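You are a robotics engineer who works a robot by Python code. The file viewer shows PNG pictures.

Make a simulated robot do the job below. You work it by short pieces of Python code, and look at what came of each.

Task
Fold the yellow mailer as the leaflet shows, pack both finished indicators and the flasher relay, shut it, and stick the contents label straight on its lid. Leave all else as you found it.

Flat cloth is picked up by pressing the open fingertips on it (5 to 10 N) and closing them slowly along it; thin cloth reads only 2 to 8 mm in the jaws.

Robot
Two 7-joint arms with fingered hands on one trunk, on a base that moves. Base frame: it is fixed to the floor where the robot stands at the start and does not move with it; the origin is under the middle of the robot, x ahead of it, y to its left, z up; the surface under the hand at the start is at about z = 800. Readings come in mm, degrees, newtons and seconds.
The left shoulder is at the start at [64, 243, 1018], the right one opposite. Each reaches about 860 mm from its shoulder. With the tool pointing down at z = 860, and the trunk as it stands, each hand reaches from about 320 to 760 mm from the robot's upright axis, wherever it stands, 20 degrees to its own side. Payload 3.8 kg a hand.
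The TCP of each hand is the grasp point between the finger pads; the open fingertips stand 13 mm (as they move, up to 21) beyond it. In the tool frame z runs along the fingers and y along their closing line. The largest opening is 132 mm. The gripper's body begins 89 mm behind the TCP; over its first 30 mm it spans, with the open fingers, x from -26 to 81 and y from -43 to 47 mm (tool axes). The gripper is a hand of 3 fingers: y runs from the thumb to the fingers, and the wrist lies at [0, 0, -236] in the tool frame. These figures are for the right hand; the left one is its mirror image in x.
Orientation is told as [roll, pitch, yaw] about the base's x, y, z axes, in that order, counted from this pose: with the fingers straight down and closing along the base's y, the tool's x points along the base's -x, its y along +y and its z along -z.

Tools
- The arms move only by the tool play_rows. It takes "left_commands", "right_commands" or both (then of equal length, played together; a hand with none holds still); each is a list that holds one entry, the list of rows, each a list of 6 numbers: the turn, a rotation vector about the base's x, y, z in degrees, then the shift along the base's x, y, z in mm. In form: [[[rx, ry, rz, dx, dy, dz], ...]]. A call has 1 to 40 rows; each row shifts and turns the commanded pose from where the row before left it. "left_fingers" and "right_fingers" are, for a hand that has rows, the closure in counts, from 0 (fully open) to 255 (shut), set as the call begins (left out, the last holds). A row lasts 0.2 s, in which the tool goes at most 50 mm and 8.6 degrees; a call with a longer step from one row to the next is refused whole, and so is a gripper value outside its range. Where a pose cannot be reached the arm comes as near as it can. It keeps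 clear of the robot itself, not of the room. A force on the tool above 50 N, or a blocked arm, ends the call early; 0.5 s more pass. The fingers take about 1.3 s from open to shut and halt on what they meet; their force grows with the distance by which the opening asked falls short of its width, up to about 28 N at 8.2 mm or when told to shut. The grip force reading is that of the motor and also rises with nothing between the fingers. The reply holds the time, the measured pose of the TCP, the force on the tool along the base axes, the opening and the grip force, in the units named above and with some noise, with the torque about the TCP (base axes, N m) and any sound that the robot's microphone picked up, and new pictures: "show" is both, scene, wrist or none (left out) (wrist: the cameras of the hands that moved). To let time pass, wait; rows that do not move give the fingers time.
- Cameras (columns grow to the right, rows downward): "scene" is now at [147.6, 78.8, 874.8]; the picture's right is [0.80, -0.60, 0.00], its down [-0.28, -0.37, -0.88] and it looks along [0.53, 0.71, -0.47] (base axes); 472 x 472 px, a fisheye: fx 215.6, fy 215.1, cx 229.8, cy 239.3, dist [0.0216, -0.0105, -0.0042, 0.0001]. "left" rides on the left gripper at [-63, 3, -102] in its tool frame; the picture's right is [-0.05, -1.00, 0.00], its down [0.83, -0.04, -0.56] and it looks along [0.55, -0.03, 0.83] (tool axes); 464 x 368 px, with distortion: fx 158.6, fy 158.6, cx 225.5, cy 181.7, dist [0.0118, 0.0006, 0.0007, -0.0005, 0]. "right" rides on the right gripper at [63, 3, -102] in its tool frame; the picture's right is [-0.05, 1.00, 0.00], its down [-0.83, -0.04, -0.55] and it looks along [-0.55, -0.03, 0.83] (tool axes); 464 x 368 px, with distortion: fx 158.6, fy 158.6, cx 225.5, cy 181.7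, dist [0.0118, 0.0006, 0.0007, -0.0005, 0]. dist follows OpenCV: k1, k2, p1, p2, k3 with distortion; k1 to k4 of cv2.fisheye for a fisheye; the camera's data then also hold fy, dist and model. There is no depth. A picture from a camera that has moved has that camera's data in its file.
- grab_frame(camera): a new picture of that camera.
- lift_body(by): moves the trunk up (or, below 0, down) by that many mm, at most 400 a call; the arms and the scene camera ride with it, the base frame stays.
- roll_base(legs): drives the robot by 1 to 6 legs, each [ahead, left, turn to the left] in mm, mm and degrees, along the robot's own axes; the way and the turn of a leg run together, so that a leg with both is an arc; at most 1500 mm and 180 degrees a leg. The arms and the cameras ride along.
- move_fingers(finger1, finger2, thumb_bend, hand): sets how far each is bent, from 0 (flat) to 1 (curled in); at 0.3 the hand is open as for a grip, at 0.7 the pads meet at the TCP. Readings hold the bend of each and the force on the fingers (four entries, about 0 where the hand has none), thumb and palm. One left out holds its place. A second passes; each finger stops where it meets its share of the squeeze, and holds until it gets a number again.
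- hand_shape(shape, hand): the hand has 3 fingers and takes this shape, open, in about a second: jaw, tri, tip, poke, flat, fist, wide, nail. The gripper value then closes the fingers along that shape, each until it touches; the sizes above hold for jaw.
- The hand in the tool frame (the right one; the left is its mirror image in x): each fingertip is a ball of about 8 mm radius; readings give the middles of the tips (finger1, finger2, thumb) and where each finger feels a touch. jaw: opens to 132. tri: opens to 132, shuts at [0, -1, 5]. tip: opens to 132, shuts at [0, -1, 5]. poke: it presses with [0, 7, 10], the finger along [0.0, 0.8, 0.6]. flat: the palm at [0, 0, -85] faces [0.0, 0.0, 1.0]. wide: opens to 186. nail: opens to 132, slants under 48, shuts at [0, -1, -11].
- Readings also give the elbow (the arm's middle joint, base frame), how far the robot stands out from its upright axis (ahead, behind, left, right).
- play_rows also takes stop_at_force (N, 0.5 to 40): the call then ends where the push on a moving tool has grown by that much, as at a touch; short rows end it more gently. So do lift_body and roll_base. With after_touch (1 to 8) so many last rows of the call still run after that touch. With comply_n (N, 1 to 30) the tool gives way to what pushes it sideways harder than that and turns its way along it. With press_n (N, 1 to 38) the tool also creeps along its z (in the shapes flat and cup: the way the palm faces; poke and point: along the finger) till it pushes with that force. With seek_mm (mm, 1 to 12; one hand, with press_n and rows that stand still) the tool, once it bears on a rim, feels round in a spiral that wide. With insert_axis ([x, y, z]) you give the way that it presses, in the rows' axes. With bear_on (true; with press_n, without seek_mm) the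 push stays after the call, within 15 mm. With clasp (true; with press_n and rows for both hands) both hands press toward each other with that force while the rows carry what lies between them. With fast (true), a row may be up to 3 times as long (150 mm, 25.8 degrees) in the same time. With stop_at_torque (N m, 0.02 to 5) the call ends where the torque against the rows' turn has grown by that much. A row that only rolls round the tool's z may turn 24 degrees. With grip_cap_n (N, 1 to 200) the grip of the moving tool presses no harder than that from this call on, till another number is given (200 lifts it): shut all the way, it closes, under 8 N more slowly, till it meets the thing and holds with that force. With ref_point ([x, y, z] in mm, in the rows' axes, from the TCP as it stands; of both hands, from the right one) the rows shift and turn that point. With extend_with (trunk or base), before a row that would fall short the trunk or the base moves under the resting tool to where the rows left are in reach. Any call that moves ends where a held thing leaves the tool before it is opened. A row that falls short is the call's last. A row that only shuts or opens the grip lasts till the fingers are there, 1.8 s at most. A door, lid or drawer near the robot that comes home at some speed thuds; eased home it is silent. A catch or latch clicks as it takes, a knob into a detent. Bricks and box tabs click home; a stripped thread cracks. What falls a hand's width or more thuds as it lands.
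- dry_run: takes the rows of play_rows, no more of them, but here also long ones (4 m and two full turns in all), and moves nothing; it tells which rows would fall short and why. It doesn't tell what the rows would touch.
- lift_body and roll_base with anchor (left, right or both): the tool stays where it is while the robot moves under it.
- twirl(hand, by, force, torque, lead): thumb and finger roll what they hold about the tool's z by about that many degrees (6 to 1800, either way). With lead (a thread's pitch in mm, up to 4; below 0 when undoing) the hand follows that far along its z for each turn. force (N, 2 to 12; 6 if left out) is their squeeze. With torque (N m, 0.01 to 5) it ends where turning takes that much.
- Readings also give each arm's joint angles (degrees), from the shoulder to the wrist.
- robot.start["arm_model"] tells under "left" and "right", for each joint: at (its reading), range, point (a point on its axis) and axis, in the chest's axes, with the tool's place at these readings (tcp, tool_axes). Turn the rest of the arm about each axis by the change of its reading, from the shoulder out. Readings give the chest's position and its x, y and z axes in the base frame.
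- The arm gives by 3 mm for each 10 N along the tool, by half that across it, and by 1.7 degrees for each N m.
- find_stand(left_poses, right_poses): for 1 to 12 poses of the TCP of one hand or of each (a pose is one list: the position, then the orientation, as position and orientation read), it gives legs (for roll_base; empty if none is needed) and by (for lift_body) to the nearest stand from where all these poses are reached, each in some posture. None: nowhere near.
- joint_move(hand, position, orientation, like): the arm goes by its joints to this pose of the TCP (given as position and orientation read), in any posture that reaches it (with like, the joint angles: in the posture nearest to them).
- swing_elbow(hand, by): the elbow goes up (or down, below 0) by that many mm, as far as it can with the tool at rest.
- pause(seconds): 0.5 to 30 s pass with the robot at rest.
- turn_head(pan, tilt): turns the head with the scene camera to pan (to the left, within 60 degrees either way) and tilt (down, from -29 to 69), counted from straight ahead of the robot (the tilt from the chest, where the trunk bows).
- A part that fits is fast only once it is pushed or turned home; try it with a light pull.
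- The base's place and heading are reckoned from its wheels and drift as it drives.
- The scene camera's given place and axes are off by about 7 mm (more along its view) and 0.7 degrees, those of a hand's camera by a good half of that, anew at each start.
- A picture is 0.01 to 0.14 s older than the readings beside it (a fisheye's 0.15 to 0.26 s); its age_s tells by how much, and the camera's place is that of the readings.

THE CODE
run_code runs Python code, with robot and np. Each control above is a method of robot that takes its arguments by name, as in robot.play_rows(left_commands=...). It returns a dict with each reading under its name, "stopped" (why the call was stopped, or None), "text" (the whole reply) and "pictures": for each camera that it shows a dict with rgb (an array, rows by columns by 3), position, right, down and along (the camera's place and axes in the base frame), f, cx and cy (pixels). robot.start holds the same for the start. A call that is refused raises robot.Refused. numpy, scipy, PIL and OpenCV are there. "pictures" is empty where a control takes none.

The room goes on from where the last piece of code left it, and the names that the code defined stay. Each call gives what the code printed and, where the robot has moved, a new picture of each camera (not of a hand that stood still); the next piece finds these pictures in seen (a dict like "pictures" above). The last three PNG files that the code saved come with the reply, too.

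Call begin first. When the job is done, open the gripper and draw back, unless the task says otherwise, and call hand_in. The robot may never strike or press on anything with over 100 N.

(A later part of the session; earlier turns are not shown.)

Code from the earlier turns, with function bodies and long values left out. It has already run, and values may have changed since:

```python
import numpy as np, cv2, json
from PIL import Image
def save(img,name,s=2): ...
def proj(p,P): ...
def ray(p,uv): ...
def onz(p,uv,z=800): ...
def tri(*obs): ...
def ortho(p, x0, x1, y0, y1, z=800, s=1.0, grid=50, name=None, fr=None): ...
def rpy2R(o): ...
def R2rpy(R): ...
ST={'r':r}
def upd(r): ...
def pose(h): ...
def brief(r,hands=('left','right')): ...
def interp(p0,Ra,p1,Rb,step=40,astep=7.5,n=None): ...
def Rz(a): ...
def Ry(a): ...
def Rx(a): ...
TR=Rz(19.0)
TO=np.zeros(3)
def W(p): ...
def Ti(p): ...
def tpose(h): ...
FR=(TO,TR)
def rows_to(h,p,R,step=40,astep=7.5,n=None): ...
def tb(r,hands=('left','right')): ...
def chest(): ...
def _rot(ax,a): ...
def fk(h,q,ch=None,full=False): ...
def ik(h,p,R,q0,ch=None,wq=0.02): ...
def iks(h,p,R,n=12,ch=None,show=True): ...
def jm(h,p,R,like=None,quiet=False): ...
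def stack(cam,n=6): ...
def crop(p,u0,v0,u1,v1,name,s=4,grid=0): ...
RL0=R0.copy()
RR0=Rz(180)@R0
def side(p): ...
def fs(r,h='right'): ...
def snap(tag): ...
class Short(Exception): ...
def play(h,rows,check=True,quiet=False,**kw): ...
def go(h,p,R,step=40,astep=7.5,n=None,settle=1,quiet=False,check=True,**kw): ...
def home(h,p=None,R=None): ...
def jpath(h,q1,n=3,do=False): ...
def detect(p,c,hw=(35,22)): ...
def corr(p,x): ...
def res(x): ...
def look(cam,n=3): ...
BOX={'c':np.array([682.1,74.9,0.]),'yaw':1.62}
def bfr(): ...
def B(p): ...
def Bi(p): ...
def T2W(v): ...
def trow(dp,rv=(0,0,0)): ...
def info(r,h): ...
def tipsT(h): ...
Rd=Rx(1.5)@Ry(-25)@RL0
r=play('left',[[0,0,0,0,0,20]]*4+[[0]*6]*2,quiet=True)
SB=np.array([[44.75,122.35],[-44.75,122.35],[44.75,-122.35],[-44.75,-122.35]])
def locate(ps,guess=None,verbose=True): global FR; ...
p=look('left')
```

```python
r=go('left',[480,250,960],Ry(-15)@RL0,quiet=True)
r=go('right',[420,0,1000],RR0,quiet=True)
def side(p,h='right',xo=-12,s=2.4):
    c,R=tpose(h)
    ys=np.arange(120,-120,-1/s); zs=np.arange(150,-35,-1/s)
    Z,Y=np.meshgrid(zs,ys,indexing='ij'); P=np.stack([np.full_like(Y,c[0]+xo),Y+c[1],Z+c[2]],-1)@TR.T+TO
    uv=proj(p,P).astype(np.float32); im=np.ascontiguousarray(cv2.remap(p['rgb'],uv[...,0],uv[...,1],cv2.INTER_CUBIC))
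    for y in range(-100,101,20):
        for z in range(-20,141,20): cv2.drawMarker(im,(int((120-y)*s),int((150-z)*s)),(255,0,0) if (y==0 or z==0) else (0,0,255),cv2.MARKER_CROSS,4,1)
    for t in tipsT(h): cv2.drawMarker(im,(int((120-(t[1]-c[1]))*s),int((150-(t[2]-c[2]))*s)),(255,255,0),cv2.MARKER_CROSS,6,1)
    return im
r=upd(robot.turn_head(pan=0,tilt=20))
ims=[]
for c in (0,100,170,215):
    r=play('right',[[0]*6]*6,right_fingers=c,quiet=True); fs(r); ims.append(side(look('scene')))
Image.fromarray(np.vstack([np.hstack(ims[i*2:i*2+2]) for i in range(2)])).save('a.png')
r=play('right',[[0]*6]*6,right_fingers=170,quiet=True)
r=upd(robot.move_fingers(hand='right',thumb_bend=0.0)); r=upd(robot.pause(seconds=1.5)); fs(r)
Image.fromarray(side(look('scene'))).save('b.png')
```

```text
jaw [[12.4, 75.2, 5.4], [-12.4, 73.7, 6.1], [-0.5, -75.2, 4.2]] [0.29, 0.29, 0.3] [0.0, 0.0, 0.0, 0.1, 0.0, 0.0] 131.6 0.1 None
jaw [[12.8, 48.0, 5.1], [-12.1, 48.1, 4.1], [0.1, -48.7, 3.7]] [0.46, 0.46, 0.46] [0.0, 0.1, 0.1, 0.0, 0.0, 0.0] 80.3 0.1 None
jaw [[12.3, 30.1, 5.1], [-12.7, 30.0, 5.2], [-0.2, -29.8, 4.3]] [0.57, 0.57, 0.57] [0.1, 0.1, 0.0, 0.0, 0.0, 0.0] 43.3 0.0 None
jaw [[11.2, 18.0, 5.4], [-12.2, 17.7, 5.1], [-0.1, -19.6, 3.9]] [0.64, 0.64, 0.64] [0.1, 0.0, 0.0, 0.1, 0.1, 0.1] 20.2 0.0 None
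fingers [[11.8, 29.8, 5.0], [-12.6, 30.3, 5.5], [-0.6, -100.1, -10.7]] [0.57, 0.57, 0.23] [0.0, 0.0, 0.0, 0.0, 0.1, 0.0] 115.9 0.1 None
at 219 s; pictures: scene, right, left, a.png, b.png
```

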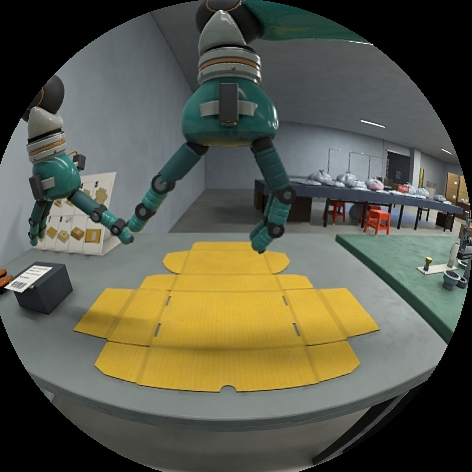

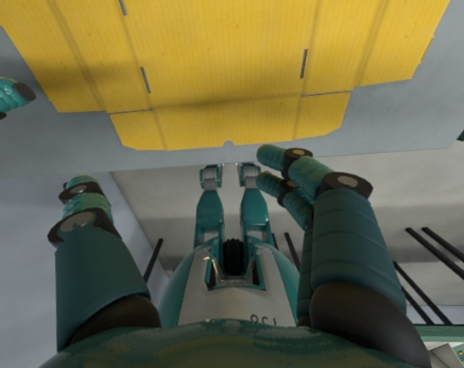

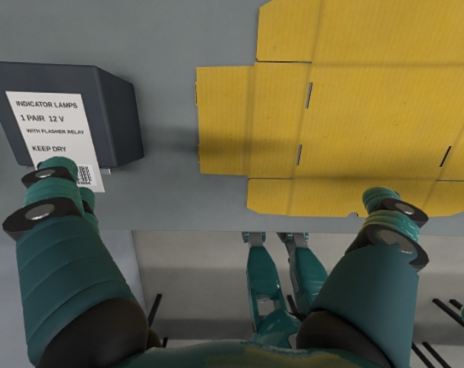

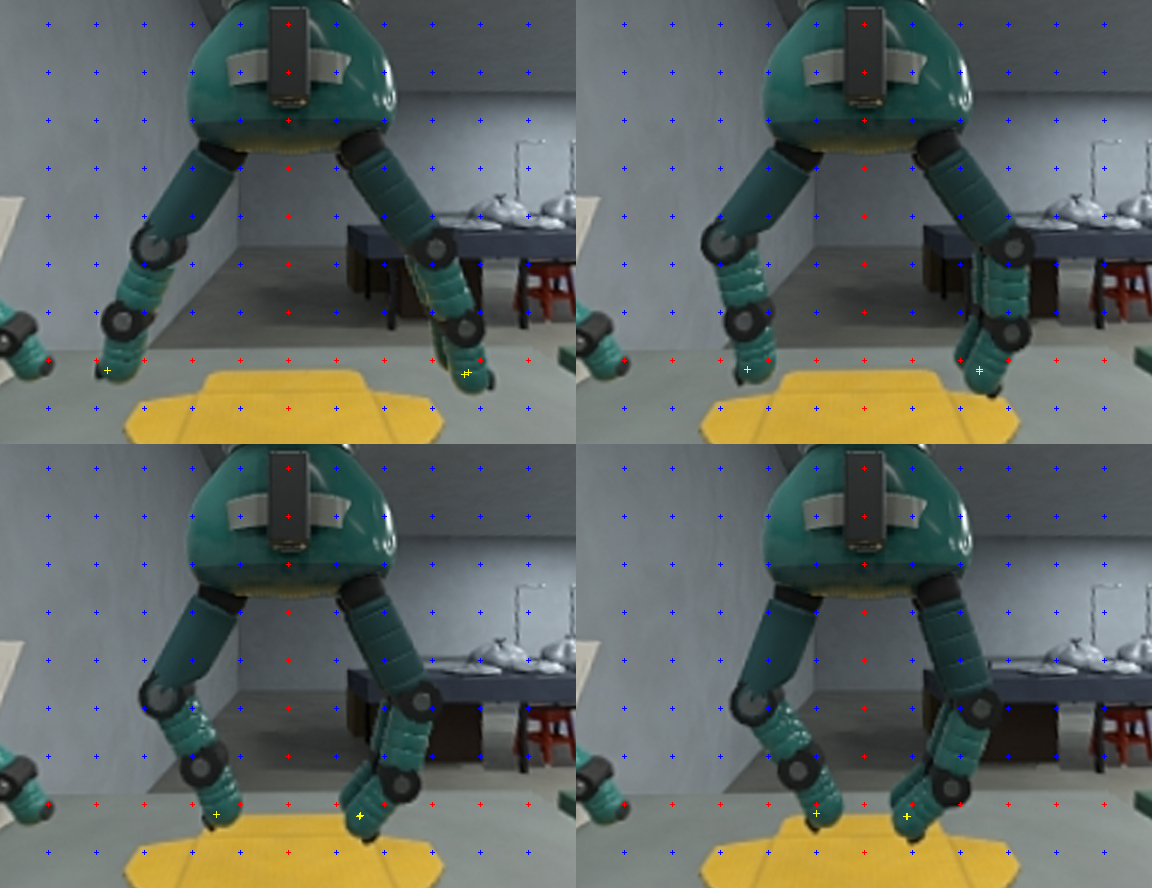

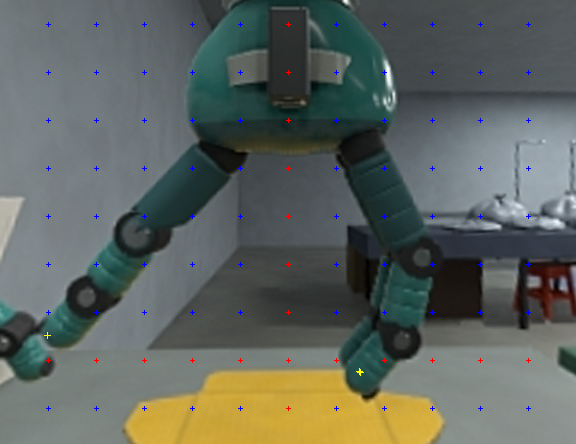

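```python
def BR(R): return Rz(BOX['yaw'])@R
def fpt(h,which='f'):
    t=np.array(ST['r'][h+'_fingertips'])
    return {'f':(t[0]+t[1])/2,'f1':t[0],'f2':t[1],'t':t[2],'tcp':np.zeros(3)}[which]
def gof(h,pB,RB,which='f',off=None,**kw):
    R=BR(RB); o=fpt(h,which) if off is None else np.array(off,float)
    return go(h,B(pB)-R@o,R,**kw)
def tipsB(h): return np.round(Bi(tipsT(h)),1)
def brow(dp,rv=(0,0,0)): return trow(Rz(BOX['yaw'])@np.array(dp,float),Rz(BOX['yaw'])@np.array(rv,float))
def FB(r,h,mean=True):
    k=h+'_mean force' if (mean and h+'_mean force' in r) else h+'_wrist_force'
    return np.round(np.array(r[k])@TR@Rz(BOX['yaw']),1)
def st(r,h):
    print(h[0].upper(),'tips',tipsB(h).tolist(),'F',FB(r,h),'ff',r[h+'_finger forces'],'touch',r.get(h+'_touch'),'|',(r['stopped'] or '')[:40], [l for l in r['text'].split('\n') if 'sound' in l or 'heard' in l or 'click' in l])
RS=Rx(35)@RR0
r=gof('right',[0,-310,880],RS,quiet=True); st(r,'right')
r=upd(robot.turn_head(pan=-25,tilt=45))
r=gof('left',[0,0,830],Ry(-5)@RL0,which='tcp',quiet=True)
r=gof('left',[0,0,805],Ry(-5)@RL0,which='tcp',quiet=True)
r=play('left',[[0,0,0,0,0,-2]]*8,stop_at_force=3,quiet=True)
r=play('left',[[0]*6]*4,press_n=12,bear_on=True,quiet=True); st(r,'left')
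r=gof('right',[0,-310,816],RS,quiet=True,step=25); st(r,'right')
r=play('right',[[0,0,0,0,0,-1]]*12,stop_at_force=2,quiet=True); st(r,'right')
```

```text
R tips [[11.3, -310.0, 879.3], [-13.1, -310.2, 878.6], [-1.3, -212.7, 966.8]] F [-0.4  0.7 -0.3] ff [0.0, 0.1, 0.1, 0.1, 0.0, 0.0] touch None |  []
t 227.5 stopped: stopped in row 6 (left hand): the force on the tool changed by as much as was asked; the commanded pose now lies on the row's line, as far along as the tool got
  left [525.9   5.  796.9] [ 0.5 -5.   2.3] F [-0.3 -1.1  1.1] w 185.9 g 0.0 J [96, 21, -103, 65, -84, 60, -24]
  > left joints allow a turn about the tool's z of: [140.0, -200.0]
  > stopped in row 6 (left hand): the force on the tool changed by as much as was asked; the commanded pose now lies on the row's line, as far along as the tool got
L tips [[9.7, 101.2, 809.7], [-14.9, 100.8, 809.3], [-1.3, -104.0, 810.3]] F [-0.6  0.1  9. ] ff [1.7, 6.2, 0.1, 0.1, 3.7, 0.0] touch [[-11.1, 101.2, -4.6], [12.2, 101.4, -7.0], [0.4, -103.6, -9.4]] |  []
R tips [[12.5, -310.8, 816.8], [-11.9, -311.0, 816.1], [-0.2, -213.4, 904.2]] F [ 0.3  0.2 -0.7] ff [0.1, 0.0, 0.1, 0.1, 0.1, 0.0] touch None |  []
t 233.7 stopped: stopped in row 12 (right hand): the force on the tool changed by as much as was asked; the commanded pose now lies on the row's line, as far along as the tool got
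  right [ 537.5 -284.3  829.5] [ -35.     0.  -177.9] F [ 0.7 -0.4  1. ] w 115.9 g 0.1 J [67, 60, -72, 59, -53, 68, -93]
  > right joints allow a turn about the tool's z of: [290.0, -80.0]
  > stopped in row 12 (right hand): the force on the tool changed by as much as was asked; the commanded pose now lies on the row's line, as far along as the tool got
R tips [[13.6, -311.1, 809.4], [-10.3, -311.1, 809.7], [0.5, -214.2, 895.7]] F [ 0.7 -0.5  1. ] ff [0.0, 0.1, 0.0, 0.0, 0.0, 0.0] touch None | stopped in row 12 (right hand): the forc []
at 234 s; pictures: scene, right, left
```

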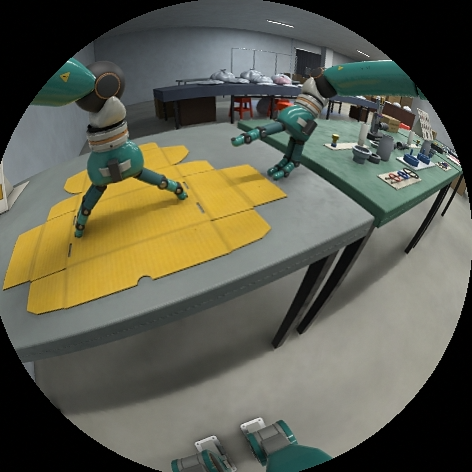

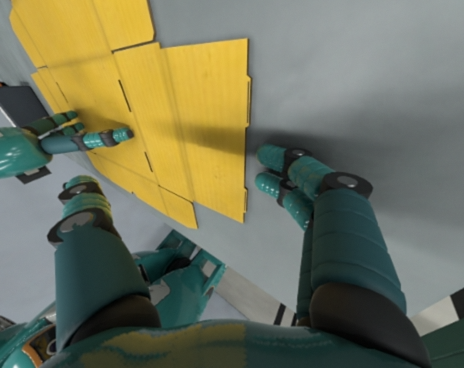

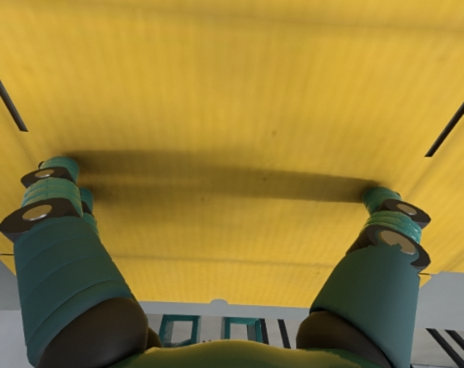

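```python
DOWN=[0,0,-1]
r=play('right',[[0]*6]*3,press_n=3,insert_axis=DOWN,quiet=True); st(r,'right')
r=play('right',[brow([0,4,0])]*3+[[0]*6]*2,press_n=3,insert_axis=DOWN,quiet=True); st(r,'right')
ims=[]
for i in range(6):
    r=play('right',[brow([0,2,0])]+[[0]*6]*2,press_n=3,insert_axis=DOWN,quiet=True); st(r,'right')
    ims.append(cv2.resize(look('right',1)['rgb'][100:240,190:330],None,fx=3,fy=3,interpolation=cv2.INTER_CUBIC))
    if abs(FB(r,'right')[1])>6: break
while len(ims)<6: ims.append(ims[-1]*0)
Image.fromarray(np.vstack([np.hstack(ims[i*3:i*3+3]) for i in range(2)])).save('a.png')
```

```text
R tips [[14.0, -312.2, 807.1], [-10.3, -312.4, 807.3], [0.9, -215.4, 893.1]] F [ 0.3 -0.7  2.5] ff [1.9, 2.0, 0.0, 0.0, 0.0, 0.0] touch [[11.6, 33.0, 11.2], [-12.6, 33.6, 10.3], None] |  []
R tips [[12.8, -298.4, 807.1], [-10.8, -299.3, 808.3], [0.6, -202.3, 894.1]] F [-0.4 -0.9  2.6] ff [0.8, 1.0, 0.0, 0.0, 0.0, 0.0] touch [[11.5, 33.1, 10.9], [-12.3, 33.1, 11.3], None] |  []
R tips [[11.9, -296.6, 806.6], [-11.7, -297.6, 807.8], [-0.4, -200.5, 893.6]] F [-0.1 -1.3  3.8] ff [1.9, 2.1, 0.0, 0.0, 0.0, 0.0] touch [[11.5, 33.3, 10.8], [-12.3, 33.1, 11.2], None] |  []
R tips [[13.7, -294.9, 808.3], [-9.9, -295.8, 809.4], [1.3, -198.6, 895.1]] F [ 0.1 -1.6  2.9] ff [1.8, 1.4, 0.0, 0.0, 0.0, 0.0] touch [[12.1, 31.1, 11.9], [-11.8, 31.0, 12.3], None] |  []
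R tips [[13.1, -294.5, 807.4], [-10.3, -294.9, 807.2], [1.1, -197.0, 894.4]] F [ 0.3 -3.4  3.5] ff [3.1, 2.7, 0.0, 0.0, 0.0, 0.0] touch [[11.9, 29.1, 12.0], [-12.6, 30.1, 11.6], None] |  []
R tips [[13.2, -294.1, 807.6], [-10.2, -294.6, 807.4], [1.2, -196.4, 894.4]] F [-0.5 -5.   4.3] ff [3.3, 2.9, 0.1, 0.0, 0.0, 0.1] touch [[11.7, 29.7, 12.5], [-11.0, 28.9, 12.3], None] |  []
R tips [[11.9, -294.7, 808.3], [-11.6, -294.6, 807.9], [0.1, -195.0, 895.2]] F [-0.1 -7.3  4.3] ff [4.4, 3.9, 0.0, 0.1, 0.1, 0.0] touch [[11.7, 29.7, 12.0], [-11.1, 29.9, 12.6], None] |  []
at 241 s; pictures: scene, right, a.png
```

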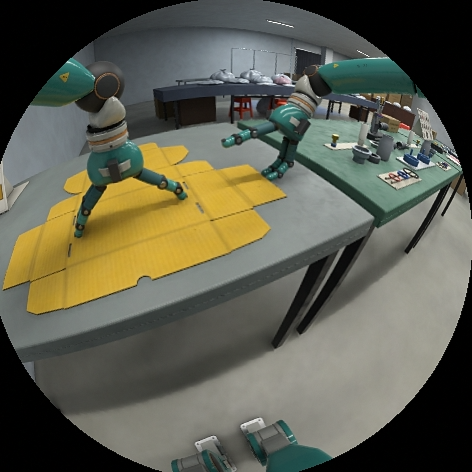

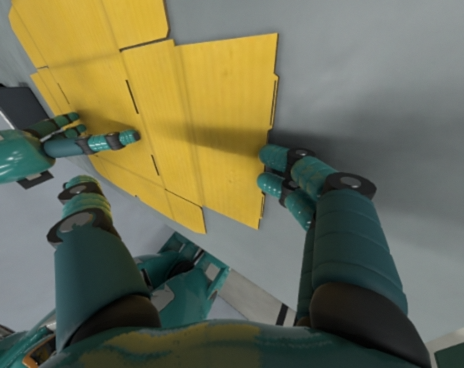

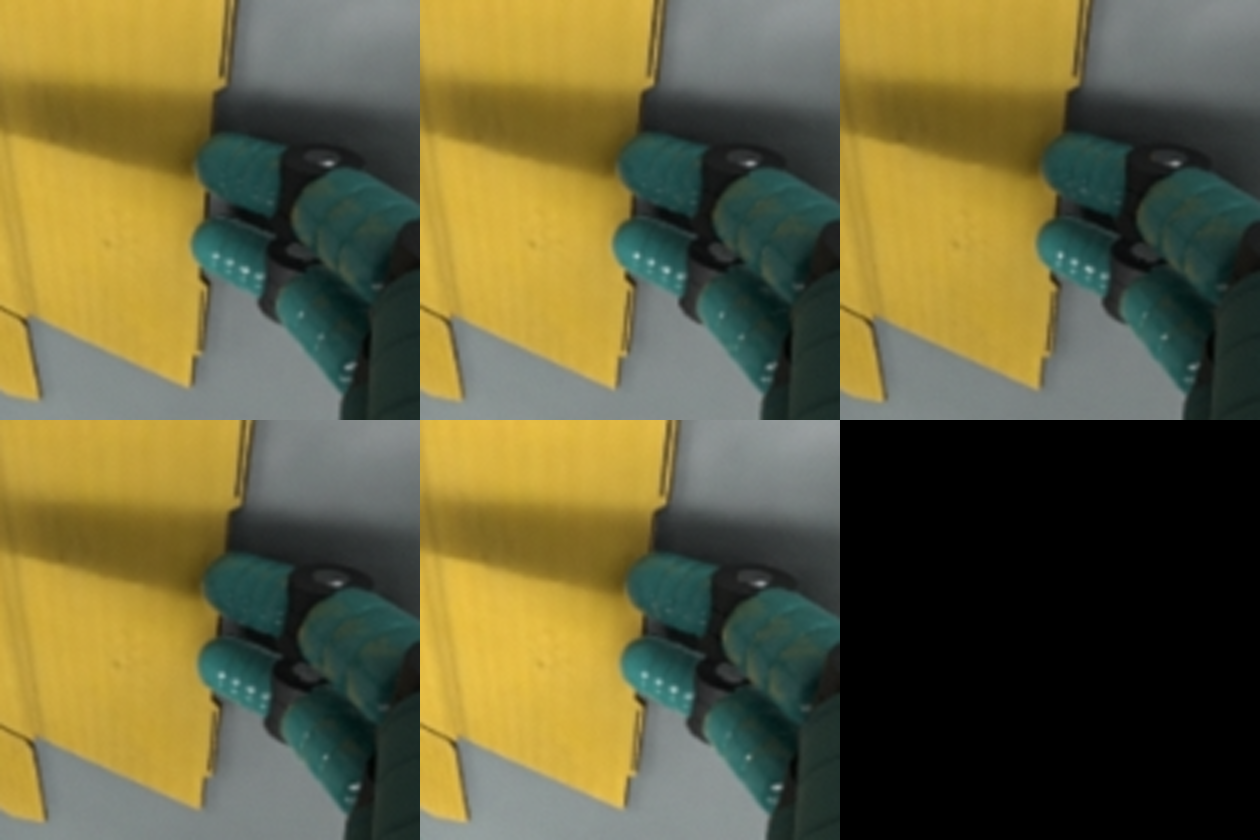

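```python
r=play('right',[brow([0,0,2])]*7+[[0]*6]*2,quiet=True); st(r,'right'); st(r,'left')
sc=look('scene'); crop(sc,180,120,340,250,'a.png',6)
```

```text
R tips [[13.5, -294.8, 819.1], [-10.6, -294.2, 819.9], [0.6, -195.4, 907.5]] F [ 0.8 -5.2 -0.1] ff [2.9, 3.0, 0.0, 0.0, 0.1, 0.0] touch [[12.6, 32.2, 14.8], [-10.2, 31.7, 13.9], None] |  []
L tips [[9.6, 101.6, 810.6], [-14.8, 102.8, 808.6], [-1.4, -102.5, 809.6]] F [-1.3  1.8 11.9] ff [0.4, 7.1, 0.1, 0.1, 5.0, 0.1] touch [[-11.2, 102.8, -5.4], [11.9, 102.0, -6.8], [0.4, -102.1, -9.1]] |  []
at 242 s; pictures: scene, right, a.png
```

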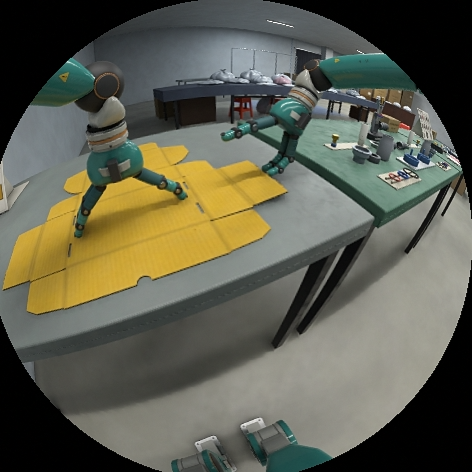

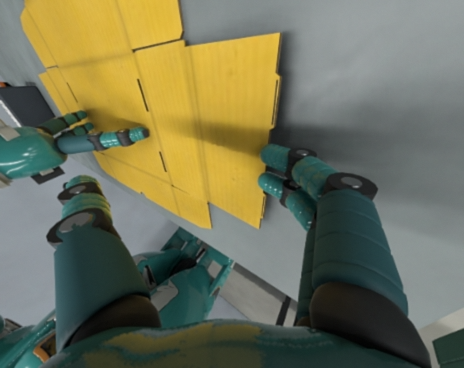

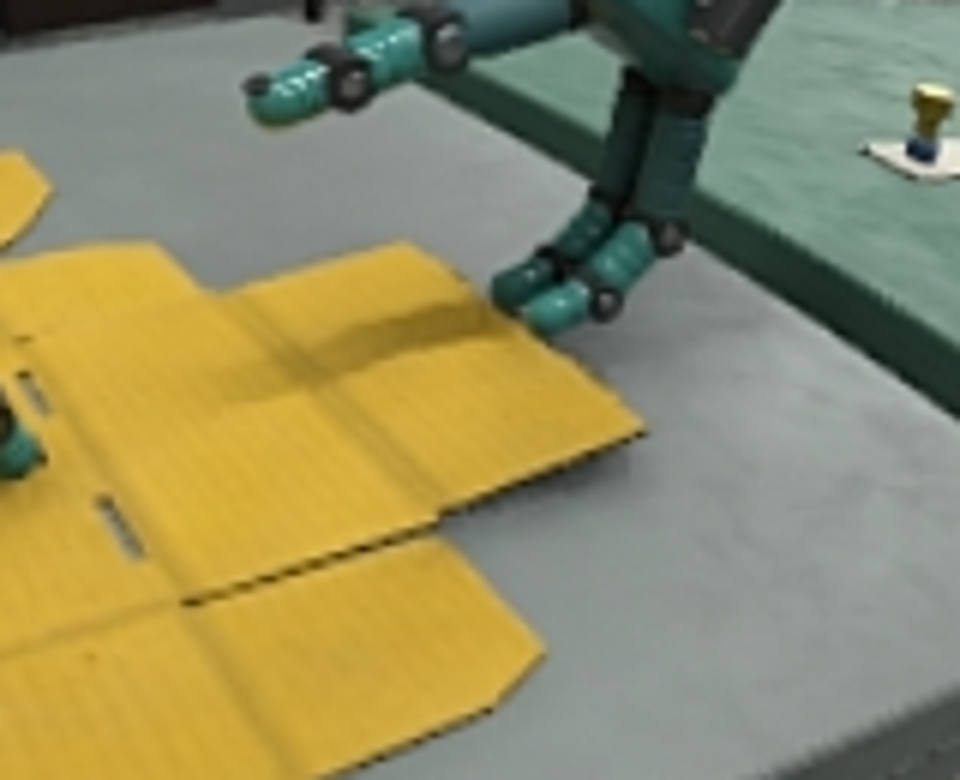

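```python
r=play('right',[brow([0,0,-2])]*5+[brow([0,-5,0])]*4+[brow([0,-5,25])]*3+[[0]*6],quiet=True); st(r,'right')
r=play('right',[[0]*6]*4,right_fingers=215,quiet=True)
r=upd(robot.move_fingers(hand='right',thumb_bend=0.0)); r=upd(robot.pause(seconds=1.5)); fs(r)
RF=Rz(-90)@Rx(22)@RR0
for Y in (-60,-85):
    R=BR(RF); p=B([-180,Y,808])-R@fpt('right')
    print(np.round(p)); o=iks('right',p,R,n=6)
```

```text
t 244.5 stopped: stopped in row 9 (right hand): the held thing left the tool; the commanded pose is now the measured one
  right [ 537.9 -270.9  832.8] [-3.49e+01 -1.00e-01 -1.78e+02] F [-0.1 -0.1  0.3] w 114.7 g 0.1 J [67, 60, -71, 62, -54, 67, -90]
  > right joints allow a turn about the tool's z of: [290.0, -80.0]
  > stopped in row 9 (right hand): the held thing left the tool; the commanded pose is now the measured one
R tips [[13.9, -296.4, 812.9], [-10.2, -296.6, 812.0], [1.7, -201.8, 899.5]] F [-0.1 -0.1  0.3] ff [0.0, 0.1, 0.1, 0.0, 0.0, 0.1] touch None | stopped in row 9 (right hand): the held  []
fingers [[11.9, 18.3, 4.8], [-12.4, 18.6, 5.3], [-0.3, -101.1, -12.6]] [0.64, 0.64, 0.3] [0.1, 0.1, 0.0, 0.1, 0.0, 0.0] 105.3 0.1 None
[364. -60. 820.]
18 [85, 40, -97, 126, -134, 79, 112] elbow [ 335. -337. 1144.]
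15 [55, 35, -66, 125, -146, 100, 87] elbow [ 265. -360. 1000.]
15 [54, 35, -66, 125, -146, 100, 87] elbow [ 265. -360.  999.]
14 [54, 35, -65, 125, -146, 101, 86] elbow [ 262. -359.  996.]
[365. -85. 820.]
16 [81, 45, -95, 128, -136, 79, 108] elbow [ 322. -367. 1137.]
15 [50, 38, -62, 128, -147, 100, 83] elbow [ 246. -382.  993.]
15 [50, 38, -62, 128, -147, 100, 82] elbow [ 246. -382.  992.]
14 [49, 38, -61, 128, -148, 101, 82] elbow [ 243. -381.  988.]
at 250 s; pictures: scene, right
```

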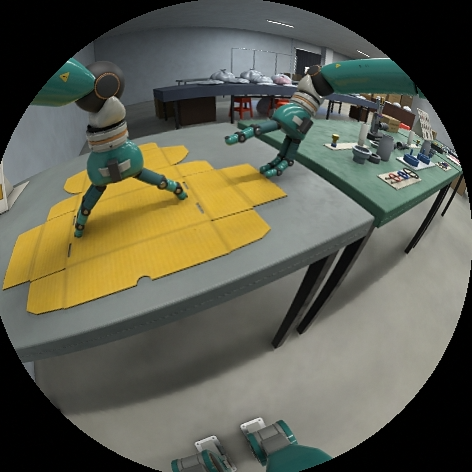

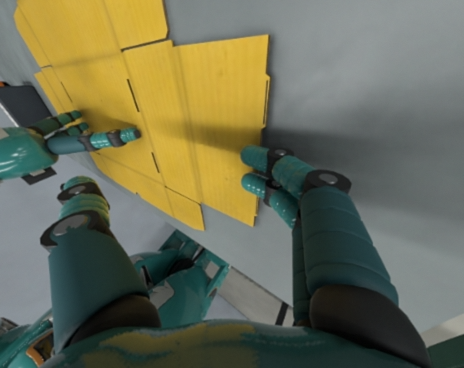

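```python
import re
class Stopped(Exception): pass
def play(h,rows,check=True,quiet=True,resume=True,**kw):
    rows=[[float(a) for a in x] for x in rows]
    if check:
        d=robot.dry_run(**{h+'_commands':[rows]})
        if 'fall short' in d['text']: raise Short(d['text'])
    r=upd(robot.play_rows(**{h+'_commands':[rows]},**kw))
    s=r['stopped']
    if not quiet or 'out of reach' in r['text']: tb(r,(h,))
    for l in r['text'].split('\n'):
        if re.search('sound|heard|click|thud|microph',l): print('SOUND:',l)
    if s and 'held thing left' in s:
        k=int(re.search(r'row (\d+)',s).group(1)); print('  (thing left tool in row',k,'of',len(rows),')')
        if resume and k<len(rows):
            kw={a:b for a,b in kw.items() if not a.endswith('_fingers')}
            return play(h,rows[k:],False,quiet,resume,**kw)
    elif s and not ('as much as was asked' in s):
        tb(r,(h,)); raise Stopped(s)
    return r
def go(h,p,R,step=40,astep=7.5,n=None,settle=1,quiet=True,check=True,**kw):
    return play(h,rows_to(h,p,R,step,astep,n)+[[0]*6]*settle,check,quiet,**kw)
def up(h,d,**kw):
    n=int(np.ceil(abs(d)/30)); return play(h,[[0,0,0,0,0,d/n]]*n+[[0]*6],**kw)
def hold(h,pB,RB,f=14,z0=805,which='tcp',n=10):
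    r=gof(h,[pB[0],pB[1],z0],RB,which=which,step=25)
    r=play(h,[[0,0,0,0,0,-2]]*n,stop_at_force=3)
    r=play(h,[[0]*6]*5,press_n=f,bear_on=True,insert_axis=DOWN); st(r,h); return r
up('right',120); up('left',70)
p=look('left'); locate([p])
r=gof('left',[45,0,850],RL0,which='tcp')
hold('left',[45,0],RL0,f=16)
r=gof('right',[-120,-220,930],Rz(-45)@Rx(22)@RR0); tb(r,('right',))
r=gof('right',[-182,-78,860],RF); tb(r,('right',)); st(r,'right')
r=upd(robot.turn_head(pan=0,tilt=55))
```

```text
box [528.7   3.5] 1.82 n 4 res 0.9
L tips [[57.7, 103.8, 809.2], [33.5, 103.1, 809.7], [45.9, -100.8, 810.1]] F [-1.6  0.  13.8] ff [5.3, 5.8, 0.0, 0.1, 6.0, 0.0] touch [[-12.6, 102.1, -7.4], [11.8, 101.9, -6.3], [-0.7, -103.1, -9.7]] |  []
t 261.8 stopped: None
  right [ 425.5 -210.   941.5] [-22.1   0.  136.7] F [ 0.9 -0.3  0.2] w 105.4 g 0.0 J [82, 83, -79, 125, -96, 55, 16]
  > right joints allow a turn about the tool's z of: [150.0, -190.0]
t 263.6 stopped: None
  right [364.8 -79.3 872.6] [-22.3   0.   92.1] F [-0.1 -0.7  0.3] w 105.4 g 0.2 J [80, 46, -82, 132, -129, 88, 104]
  > right joints allow a turn about the tool's z of: [100.0, -340.0]
R tips [[-181.6, -89.5, 861.2], [-181.8, -65.2, 860.6], [-77.8, -76.8, 922.6]] F [-0.2 -0.7  0.3] ff [0.1, 0.0, 0.1, 0.0, 0.0, 0.0] touch None |  []
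at 265 s; pictures: scene, right, left
```

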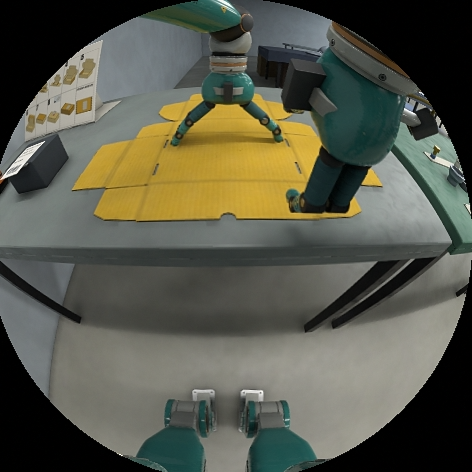

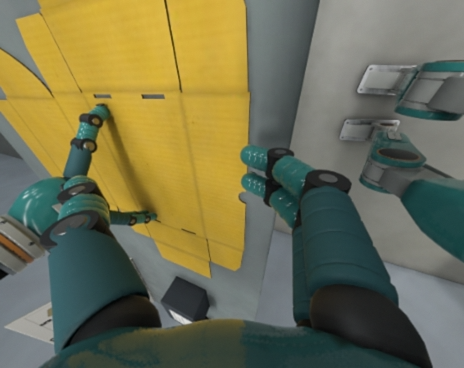

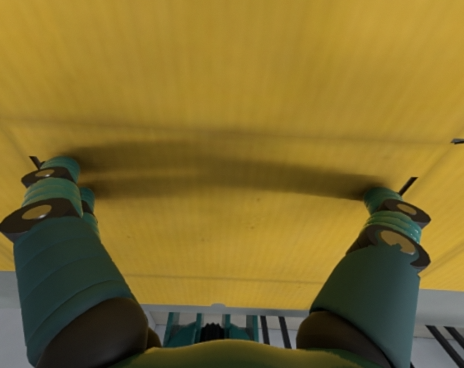

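```python
def scoop(h,d,free=8,fmax=5.5,nmax=9,which='f'):
    d=np.array(d,float)
    r=play(h,[[0,0,0,0,0,-1.5]]*10,stop_at_force=2)
    r=play(h,[[0]*6]*3,press_n=3,insert_axis=DOWN); st(r,h)
    n=int(np.ceil(free/4))
    r=play(h,[brow(d*free/n)]*n+[[0]*6]*2,press_n=3,insert_axis=DOWN); st(r,h)
    for i in range(nmax):
        if -FB(r,h)@d>fmax: break
        r=play(h,[brow(d*1.7)]+[[0]*6]*3,press_n=3,insert_axis=DOWN); st(r,h)
    return r
r=gof('right',[-182,-78,817],RF,step=20); st(r,'right')
r=scoop('right',[1,0,0],free=10)
```

```text
R tips [[-181.3, -89.9, 817.1], [-181.4, -65.5, 816.5], [-77.0, -77.7, 877.8]] F [ 0.1  0.6 -0.6] ff [0.0, 0.1, 0.0, 0.0, 0.0, 0.1] touch None |  []
R tips [[-180.4, -89.3, 808.6], [-181.8, -64.7, 807.3], [-77.3, -76.8, 868.3]] F [-0.7 -0.3  2.8] ff [1.7, 1.5, 0.0, 0.0, 0.0, 0.0] touch [[12.0, 15.7, 14.6], [-11.3, 16.0, 13.8], None] |  []
R tips [[-170.9, -90.6, 807.9], [-172.3, -66.0, 806.6], [-67.8, -78.2, 867.6]] F [-0.4  0.1  2.2] ff [0.9, 0.9, 0.0, 0.0, 0.0, 0.0] touch [[12.1, 15.8, 14.2], [-11.3, 15.4, 14.3], None] |  []
R tips [[-168.8, -89.4, 809.4], [-170.2, -64.8, 808.1], [-65.8, -77.0, 869.1]] F [-0.8 -0.2  3.5] ff [2.1, 1.7, 0.0, 0.2, 0.1, 0.0] touch [[12.6, 15.6, 13.7], [-10.7, 15.6, 14.0], None] |  []
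R tips [[-168.2, -90.3, 809.2], [-168.0, -65.7, 808.9], [-63.5, -77.9, 869.9]] F [-2.2 -0.6  3.4] ff [2.0, 0.8, 0.0, 0.1, 0.0, 0.0] touch [[11.8, 15.8, 13.4], [-11.6, 16.5, 13.0], None] |  []
R tips [[-168.0, -89.7, 808.4], [-167.8, -65.2, 808.3], [-62.7, -77.1, 869.1]] F [-4.2 -0.7  4.2] ff [3.5, 1.6, 0.0, 0.0, 0.0, 0.0] touch [[11.3, 16.2, 12.5], [-11.0, 16.5, 12.5], None] |  []
R tips [[-167.7, -89.0, 809.2], [-167.6, -64.5, 808.5], [-62.4, -76.4, 869.8]] F [-5.5  0.5  3.9] ff [4.1, 1.8, 0.0, 0.0, 0.0, 0.1] touch [[12.0, 17.2, 12.2], [-10.8, 16.9, 11.2], None] |  []
R tips [[-167.7, -88.1, 808.8], [-167.3, -64.2, 809.1], [-61.6, -76.6, 870.4]] F [-6.1 -0.5  3.5] ff [4.2, 2.2, 0.0, 0.1, 0.0, 0.1] touch [[12.2, 17.8, 12.0], [-12.2, 17.8, 12.3], None] |  []
at 276 s; pictures: scene, right
```

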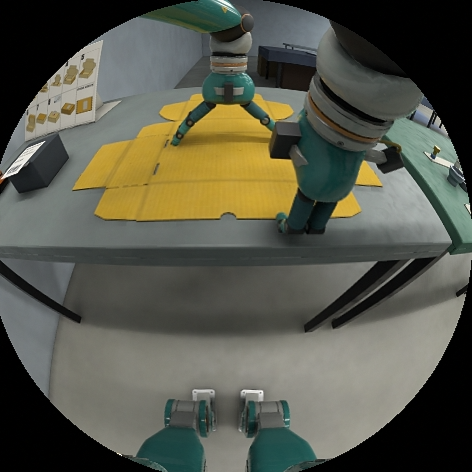

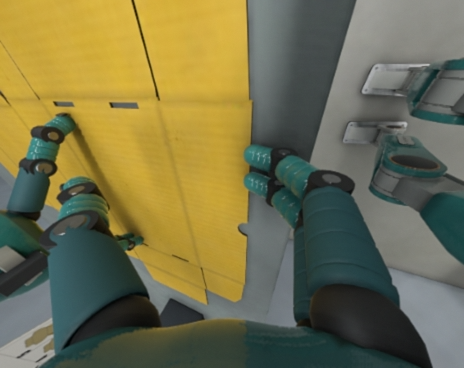

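```python
def arcrows(d,R,t0,t1,dt=4):
    d=np.array(d,float); n=max(1,int(np.ceil(abs(t1-t0)/dt))); ts=np.radians(np.linspace(t0,t1,n+1))
    P=np.array([d*R*(1-np.cos(t))+np.array([0,0,R*np.sin(t)]) for t in ts])
    return [brow(x) for x in np.diff(P,axis=0)]
th=0
for t1 in (10,20,32,45):
    r=play('right',arcrows([1,0,0],74.5,th,t1,2.5)+[[0]*6]*3,resume=False); st(r,'right'); th=t1
    if r['stopped']: break
st(r,'left')
```

```text
(thing left tool in row 6 of 7 )
R tips [[-159.7, -89.8, 823.7], [-161.0, -66.1, 822.6], [-56.3, -77.7, 884.1]] F [ 0.2 -0.   0.4] ff [0.0, 0.0, 0.0, 0.1, 0.0, 0.0] touch None | stopped in row 6 (right hand): the held  []
L tips [[56.3, 103.0, 808.3], [33.1, 102.4, 808.1], [45.6, -101.6, 809.6]] F [-2.   0.5 15.6] ff [4.4, 4.7, 0.0, 0.1, 6.6, 0.0] touch [[-12.3, 102.0, -6.9], [12.1, 102.6, -7.2], [0.4, -102.1, -9.3]] | stopped in row 6 (right hand): the held  []
at 278 s; pictures: scene, right
```

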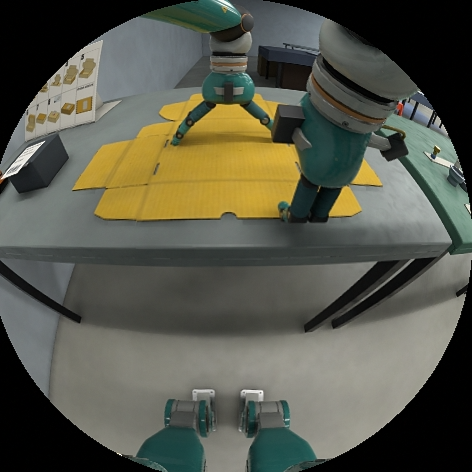

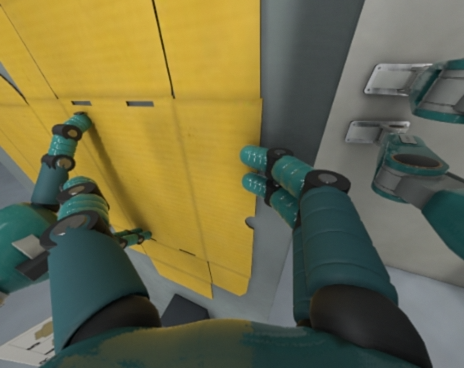

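```python
r=gof('right',[-185,-78,822],RF,step=15); st(r,'right')
r=upd(robot.turn_head(pan=0,tilt=45)); r=upd(robot.pause(seconds=0.5))
sc=look('scene',5); crop(sc,80,200,380,290,'a.png',5)
p=look('right',5); crop(p,160,0,330,300,'b.png',4)
locate([p])
```

```text
R tips [[-184.4, -90.1, 821.4], [-185.7, -66.4, 820.3], [-81.0, -78.1, 881.8]] F [ 0.7 -0.4  0.9] ff [0.0, 0.0, 0.0, 0.1, 0.1, 0.1] touch None |  []
box [529.9   8.4] 2.28 n 3 res 0.4
at 280 s; pictures: scene, right, a.png, b.png
```

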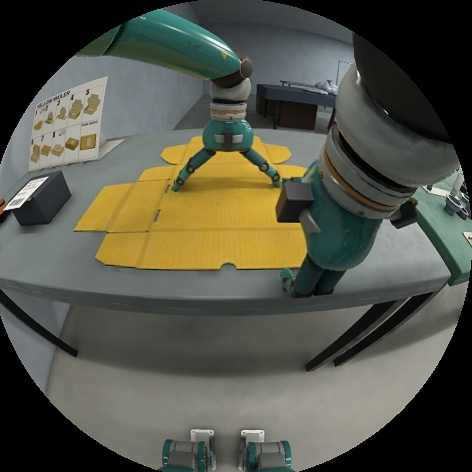

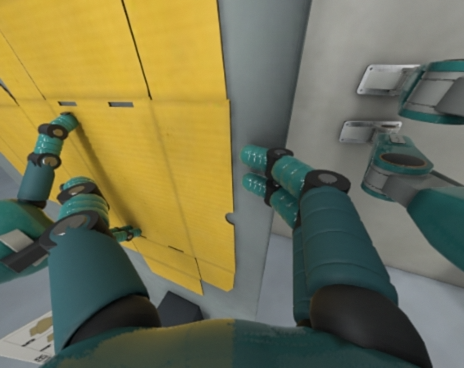

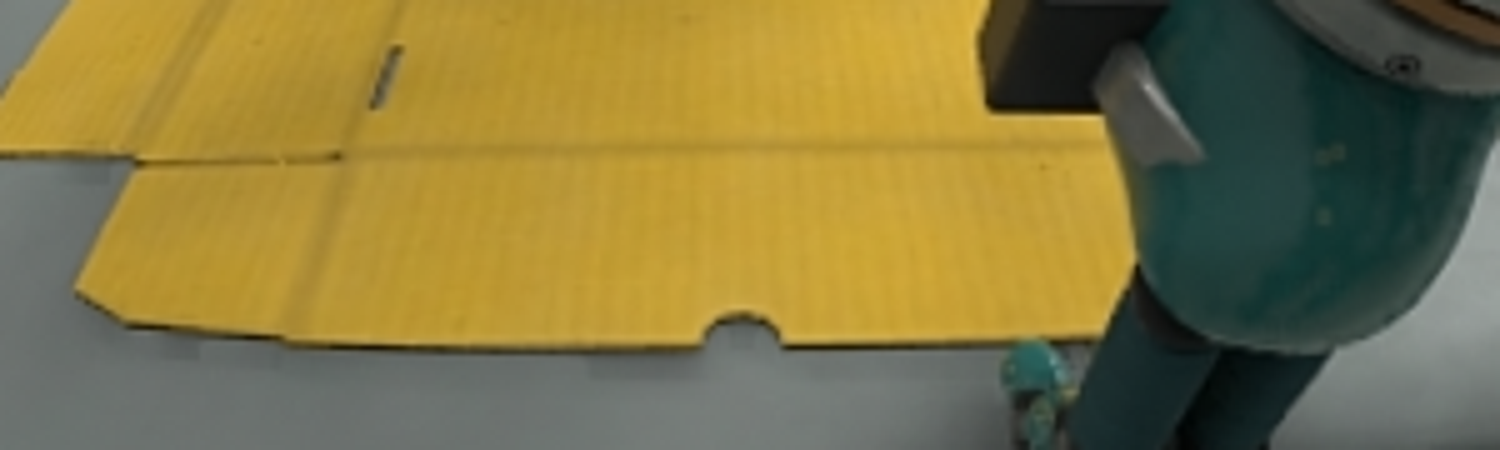

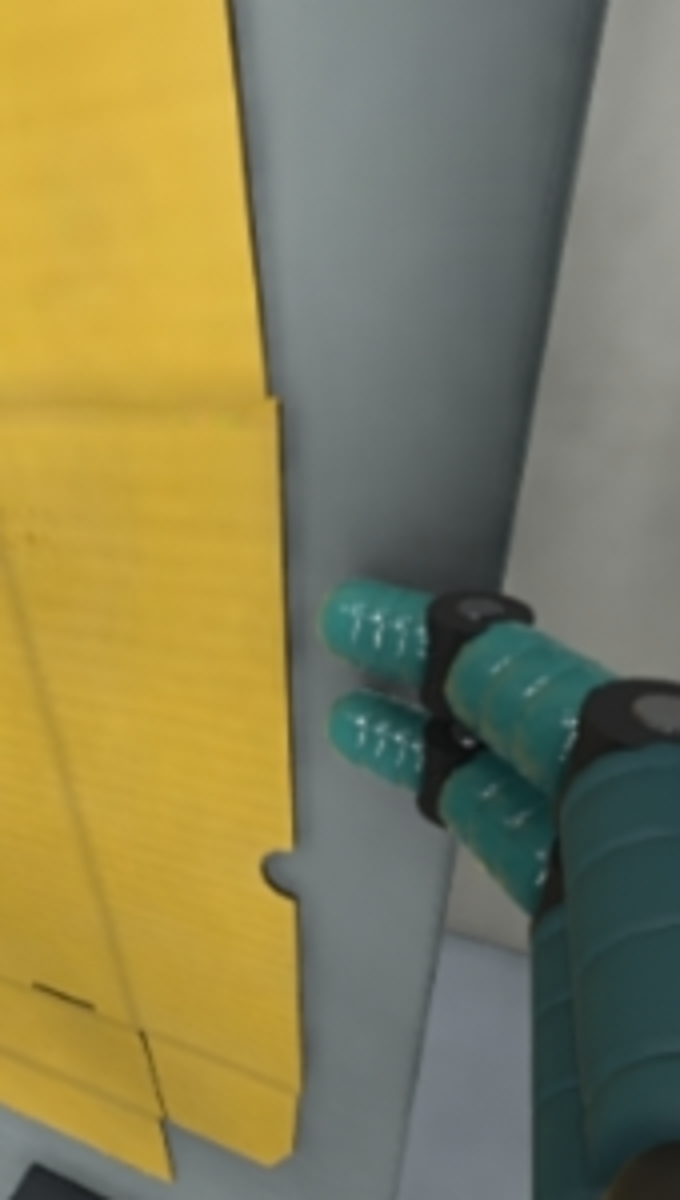

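```python
BOX['c']=np.array([528.9,3.5,0]); BOX['yaw']=1.9
RF=Rz(-90)@Rx(26)@RR0
r=gof('right',[-184,-78,817],RF,step=20); st(r,'right')
r=scoop('right',[1,0,0],free=10,fmax=8,nmax=10)
```

```text
R tips [[-183.7, -89.9, 817.7], [-185.1, -66.2, 816.7], [-85.1, -77.8, 885.6]] F [ 0.6 -0.6  0.4] ff [0.0, 0.1, 0.0, 0.0, 0.1, 0.0] touch None |  []
R tips [[-181.7, -88.8, 808.1], [-183.3, -65.9, 807.7], [-84.7, -77.4, 875.4]] F [-0.3 -0.1  1.6] ff [0.8, 2.0, 0.0, 0.1, 0.0, 0.0] touch [[12.5, 20.1, 12.2], [-9.6, 20.2, 12.5], None] |  []
R tips [[-172.0, -88.4, 807.0], [-173.5, -65.5, 806.5], [-74.8, -77.0, 874.0]] F [-0.4  0.5  3. ] ff [0.4, 1.1, 0.0, 0.0, 0.0, 0.1] touch [[12.3, 19.5, 11.0], [-11.0, 20.0, 12.7], None] |  []
R tips [[-171.1, -88.2, 807.6], [-172.7, -65.3, 807.1], [-74.0, -76.6, 874.6]] F [-0.4  0.1  2.5] ff [1.2, 2.2, 0.1, 0.0, 0.0, 0.0] touch [[12.1, 19.4, 12.1], [-11.1, 20.4, 12.2], None] |  []
R tips [[-169.2, -89.2, 806.8], [-170.8, -66.3, 806.4], [-71.9, -77.7, 873.7]] F [-0.7 -0.3  2.8] ff [0.8, 1.4, 0.0, 0.0, 0.0, 0.0] touch [[12.2, 18.2, 12.4], [-11.7, 20.3, 12.6], None] |  []
R tips [[-169.6, -90.2, 808.5], [-170.0, -66.8, 808.1], [-71.1, -78.1, 875.4]] F [-1.3 -0.1  3.6] ff [2.8, 2.1, 0.0, 0.0, 0.0, 0.0] touch [[12.5, 17.2, 11.7], [-11.5, 19.5, 12.7], None] |  []
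  (thing left tool in row 3 of 4 )
R tips [[-168.3, -89.3, 807.9], [-169.7, -64.9, 806.7], [-69.9, -77.2, 874.9]] F [-0.5 -0.2  1.6] ff [1.5, 0.7, 0.0, 0.0, 0.0, 0.0] touch [[12.3, 15.7, 12.3], [-10.7, 19.0, 12.0], None] |  []
R tips [[-167.9, -89.2, 807.8], [-169.3, -64.8, 806.7], [-69.2, -77.3, 874.4]] F [-2.7 -0.1  3.1] ff [2.0, 0.9, 0.1, 0.1, 0.1, 0.0] touch [[11.4, 15.5, 12.5], [-11.4, 18.9, 12.1], None] |  []
R tips [[-168.0, -89.2, 807.8], [-168.2, -64.8, 807.6], [-68.1, -77.6, 876.0]] F [-4.5 -0.7  3.3] ff [3.8, 1.2, 0.1, 0.0, 0.0, 0.1] touch [[12.0, 16.1, 11.4], [-11.2, 16.7, 11.9], None] |  []
R tips [[-166.7, -89.0, 807.9], [-167.1, -66.0, 808.6], [-67.0, -77.7, 877.0]] F [-6.2 -0.5  3.5] ff [4.3, 1.0, 0.0, 0.1, 0.0, 0.0] touch [[12.0, 17.4, 12.0], [-11.0, 17.1, 11.7], None] |  []
R tips [[-167.9, -88.9, 807.3], [-168.3, -66.5, 808.2], [-66.3, -77.6, 877.2]] F [-7.1 -0.8  3.9] ff [5.8, 1.8, 0.0, 0.0, 0.1, 0.0] touch [[12.0, 17.5, 12.0], [-10.9, 17.6, 12.6], None] |  []
R tips [[-166.3, -88.0, 807.9], [-166.7, -65.6, 808.8], [-64.7, -76.5, 877.8]] F [-8.  -0.9  4.5] ff [6.6, 2.3, 0.0, 0.1, 0.1, 0.1] touch [[12.6, 19.2, 12.9], [-10.6, 19.0, 12.9], None] |  []
R tips [[-165.5, -90.2, 809.5], [-165.1, -66.4, 809.1], [-62.7, -77.6, 879.3]] F [-8.  -1.3  3.9] ff [7.2, 3.5, 0.0, 0.0, 0.0, 0.0] touch [[12.4, 20.4, 14.6], [-10.2, 19.4, 13.5], None] |  []
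at 296 s; pictures: scene, right
```

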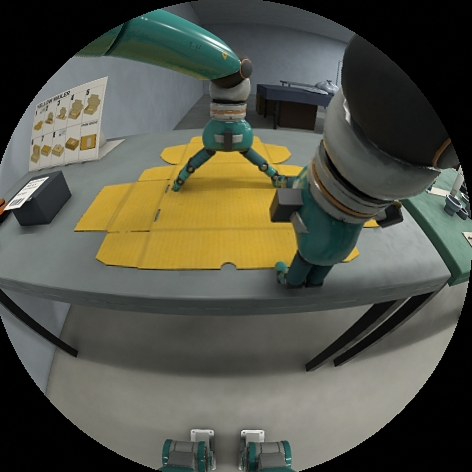

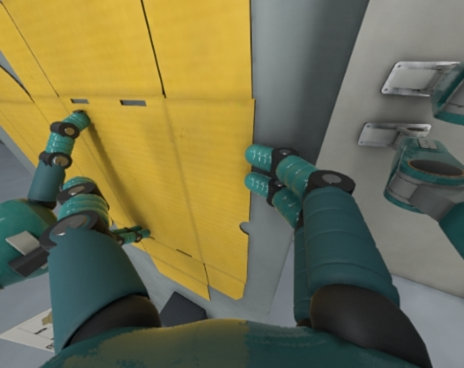

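```python
def arcrot(h,d,R,t0,t1,rot,dt=2.5):
    # rows for the finger point; rot = total turn (deg) tipping the fingers upward
    rows=arcrows(d,R,t0,t1,dt); ax=np.cross(np.array(d,float),[0,0,1])
    rv=brow([0,0,0],ax*rot/len(rows))[:3]
    return [rv+x[3:] for x in rows]
def refp(h,which='f'):
    p,R=pose(h); return [float(a) for a in R@fpt(h,which)]
th=0
for t1,rot in ((3,0),(6,2),(9,2),(12,2),(16,0),(20,0)):
    r=play('right',arcrot('right',[1,0,0],76,th,t1,rot,1.5)+[[0]*6]*3,resume=False,ref_point=refp('right')); print(t1,end=' '); st(r,'right'); th=t1
    if r['stopped']: break
```

```text
3 R tips [[-163.6, -90.4, 809.1], [-164.3, -66.7, 809.7], [-61.1, -77.4, 879.5]] F [-6.5 -0.8 -0.5] ff [4.6, 2.1, 0.1, 0.1, 0.0, 0.0] touch [[12.3, 21.0, 14.7], [-10.8, 21.5, 15.4], None] |  []
6 R tips [[-164.6, -89.8, 814.6], [-165.4, -66.3, 814.2], [-64.4, -77.7, 886.9]] F [-5.4 -1.7 -0.7] ff [3.3, 2.0, 0.1, 0.0, 0.0, 0.0] touch [[8.7, 21.0, 14.7], [-13.8, 21.1, 14.8], None] |  []
9 R tips [[-161.7, -90.1, 818.6], [-162.6, -66.6, 818.4], [-64.4, -77.8, 894.8]] F [-5.6 -1.  -0.5] ff [3.6, 2.4, 0.0, 0.1, 0.1, 0.1] touch [[9.5, 21.6, 15.9], [-14.4, 21.0, 14.8], None] |  []
12 R tips [[-161.5, -90.7, 823.1], [-162.4, -67.2, 822.7], [-66.6, -78.0, 902.3]] F [-6.4 -0.5 -1. ] ff [3.8, 2.4, 0.1, 0.1, 0.0, 0.0] touch [[9.8, 22.0, 16.0], [-13.0, 22.0, 14.6], None] |  []
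  (thing left tool in row 3 of 6 )
16 R tips [[-153.5, -89.4, 831.5], [-155.6, -65.1, 829.8], [-63.1, -76.6, 906.6]] F [ 0.8 -0.5 -0.5] ff [0.0, 0.0, 0.0, 0.0, 0.1, 0.1] touch None | stopped in row 3 (right hand): the held  []
at 302 s; pictures: scene, right
```

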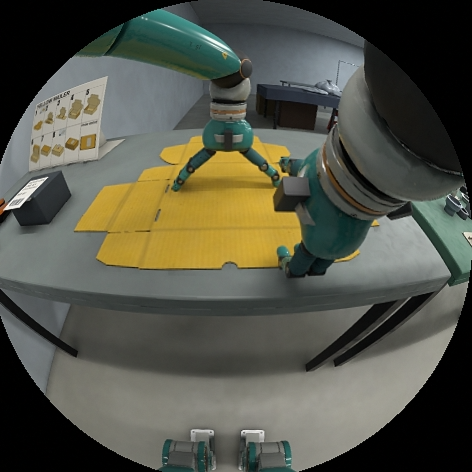

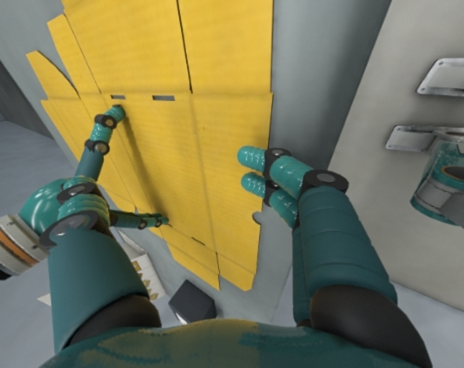

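```python
r=gof('right',[-170,-100,900],Rz(-90)@Rx(22)@RR0)
r=gof('right',[-120,-240,940],Rz(-60)@Rx(22)@RR0)
up('left',70)
p=look('left'); locate([p])
r=gof('left',[10,0,830],RL0,which='tcp')
r=gof('left',[10,0,805],RL0,which='tcp')
r=play('left',[[0,0,0,0,0,-2]]*10,stop_at_force=3)
r=play('left',[[0]*6]*3,press_n=6,insert_axis=DOWN); st(r,'left')
r=play('left',[trow([-8.3,0,0])]*10+[[0]*6]*2,press_n=6,insert_axis=DOWN)
up('left',80)
r=upd(robot.roll_base(legs=[[-80,0,0]])); print(r['robot x, y, heading'],r['stopped'])
r=go('left',[430,0,900],Ry(-20)@RL0,settle=3)
p=look('left'); locate([p],(446,4,2))
ortho(p,-200,180,-320,320,z=800,s=2,grid=20,name='a.png',fr=bfr())
```

```text
box [531.6   3.6] 2.76 n 4 res 0.3
L tips [[21.6, 100.5, 809.8], [-2.7, 101.2, 809.2], [11.1, -104.2, 811.6]] F [0.3 0.5 3.8] ff [1.7, 2.4, 0.1, 0.0, 0.6, 0.0] touch [[-12.2, 101.9, -6.3], [11.6, 102.0, -5.9], [-0.3, -102.0, -6.4]] |  []
[-76.3, -28.7, 19.3] None
box [453.2   4.7] 2.94 n 4 res 0.4
at 318 s; pictures: scene, right, left, a.png
```

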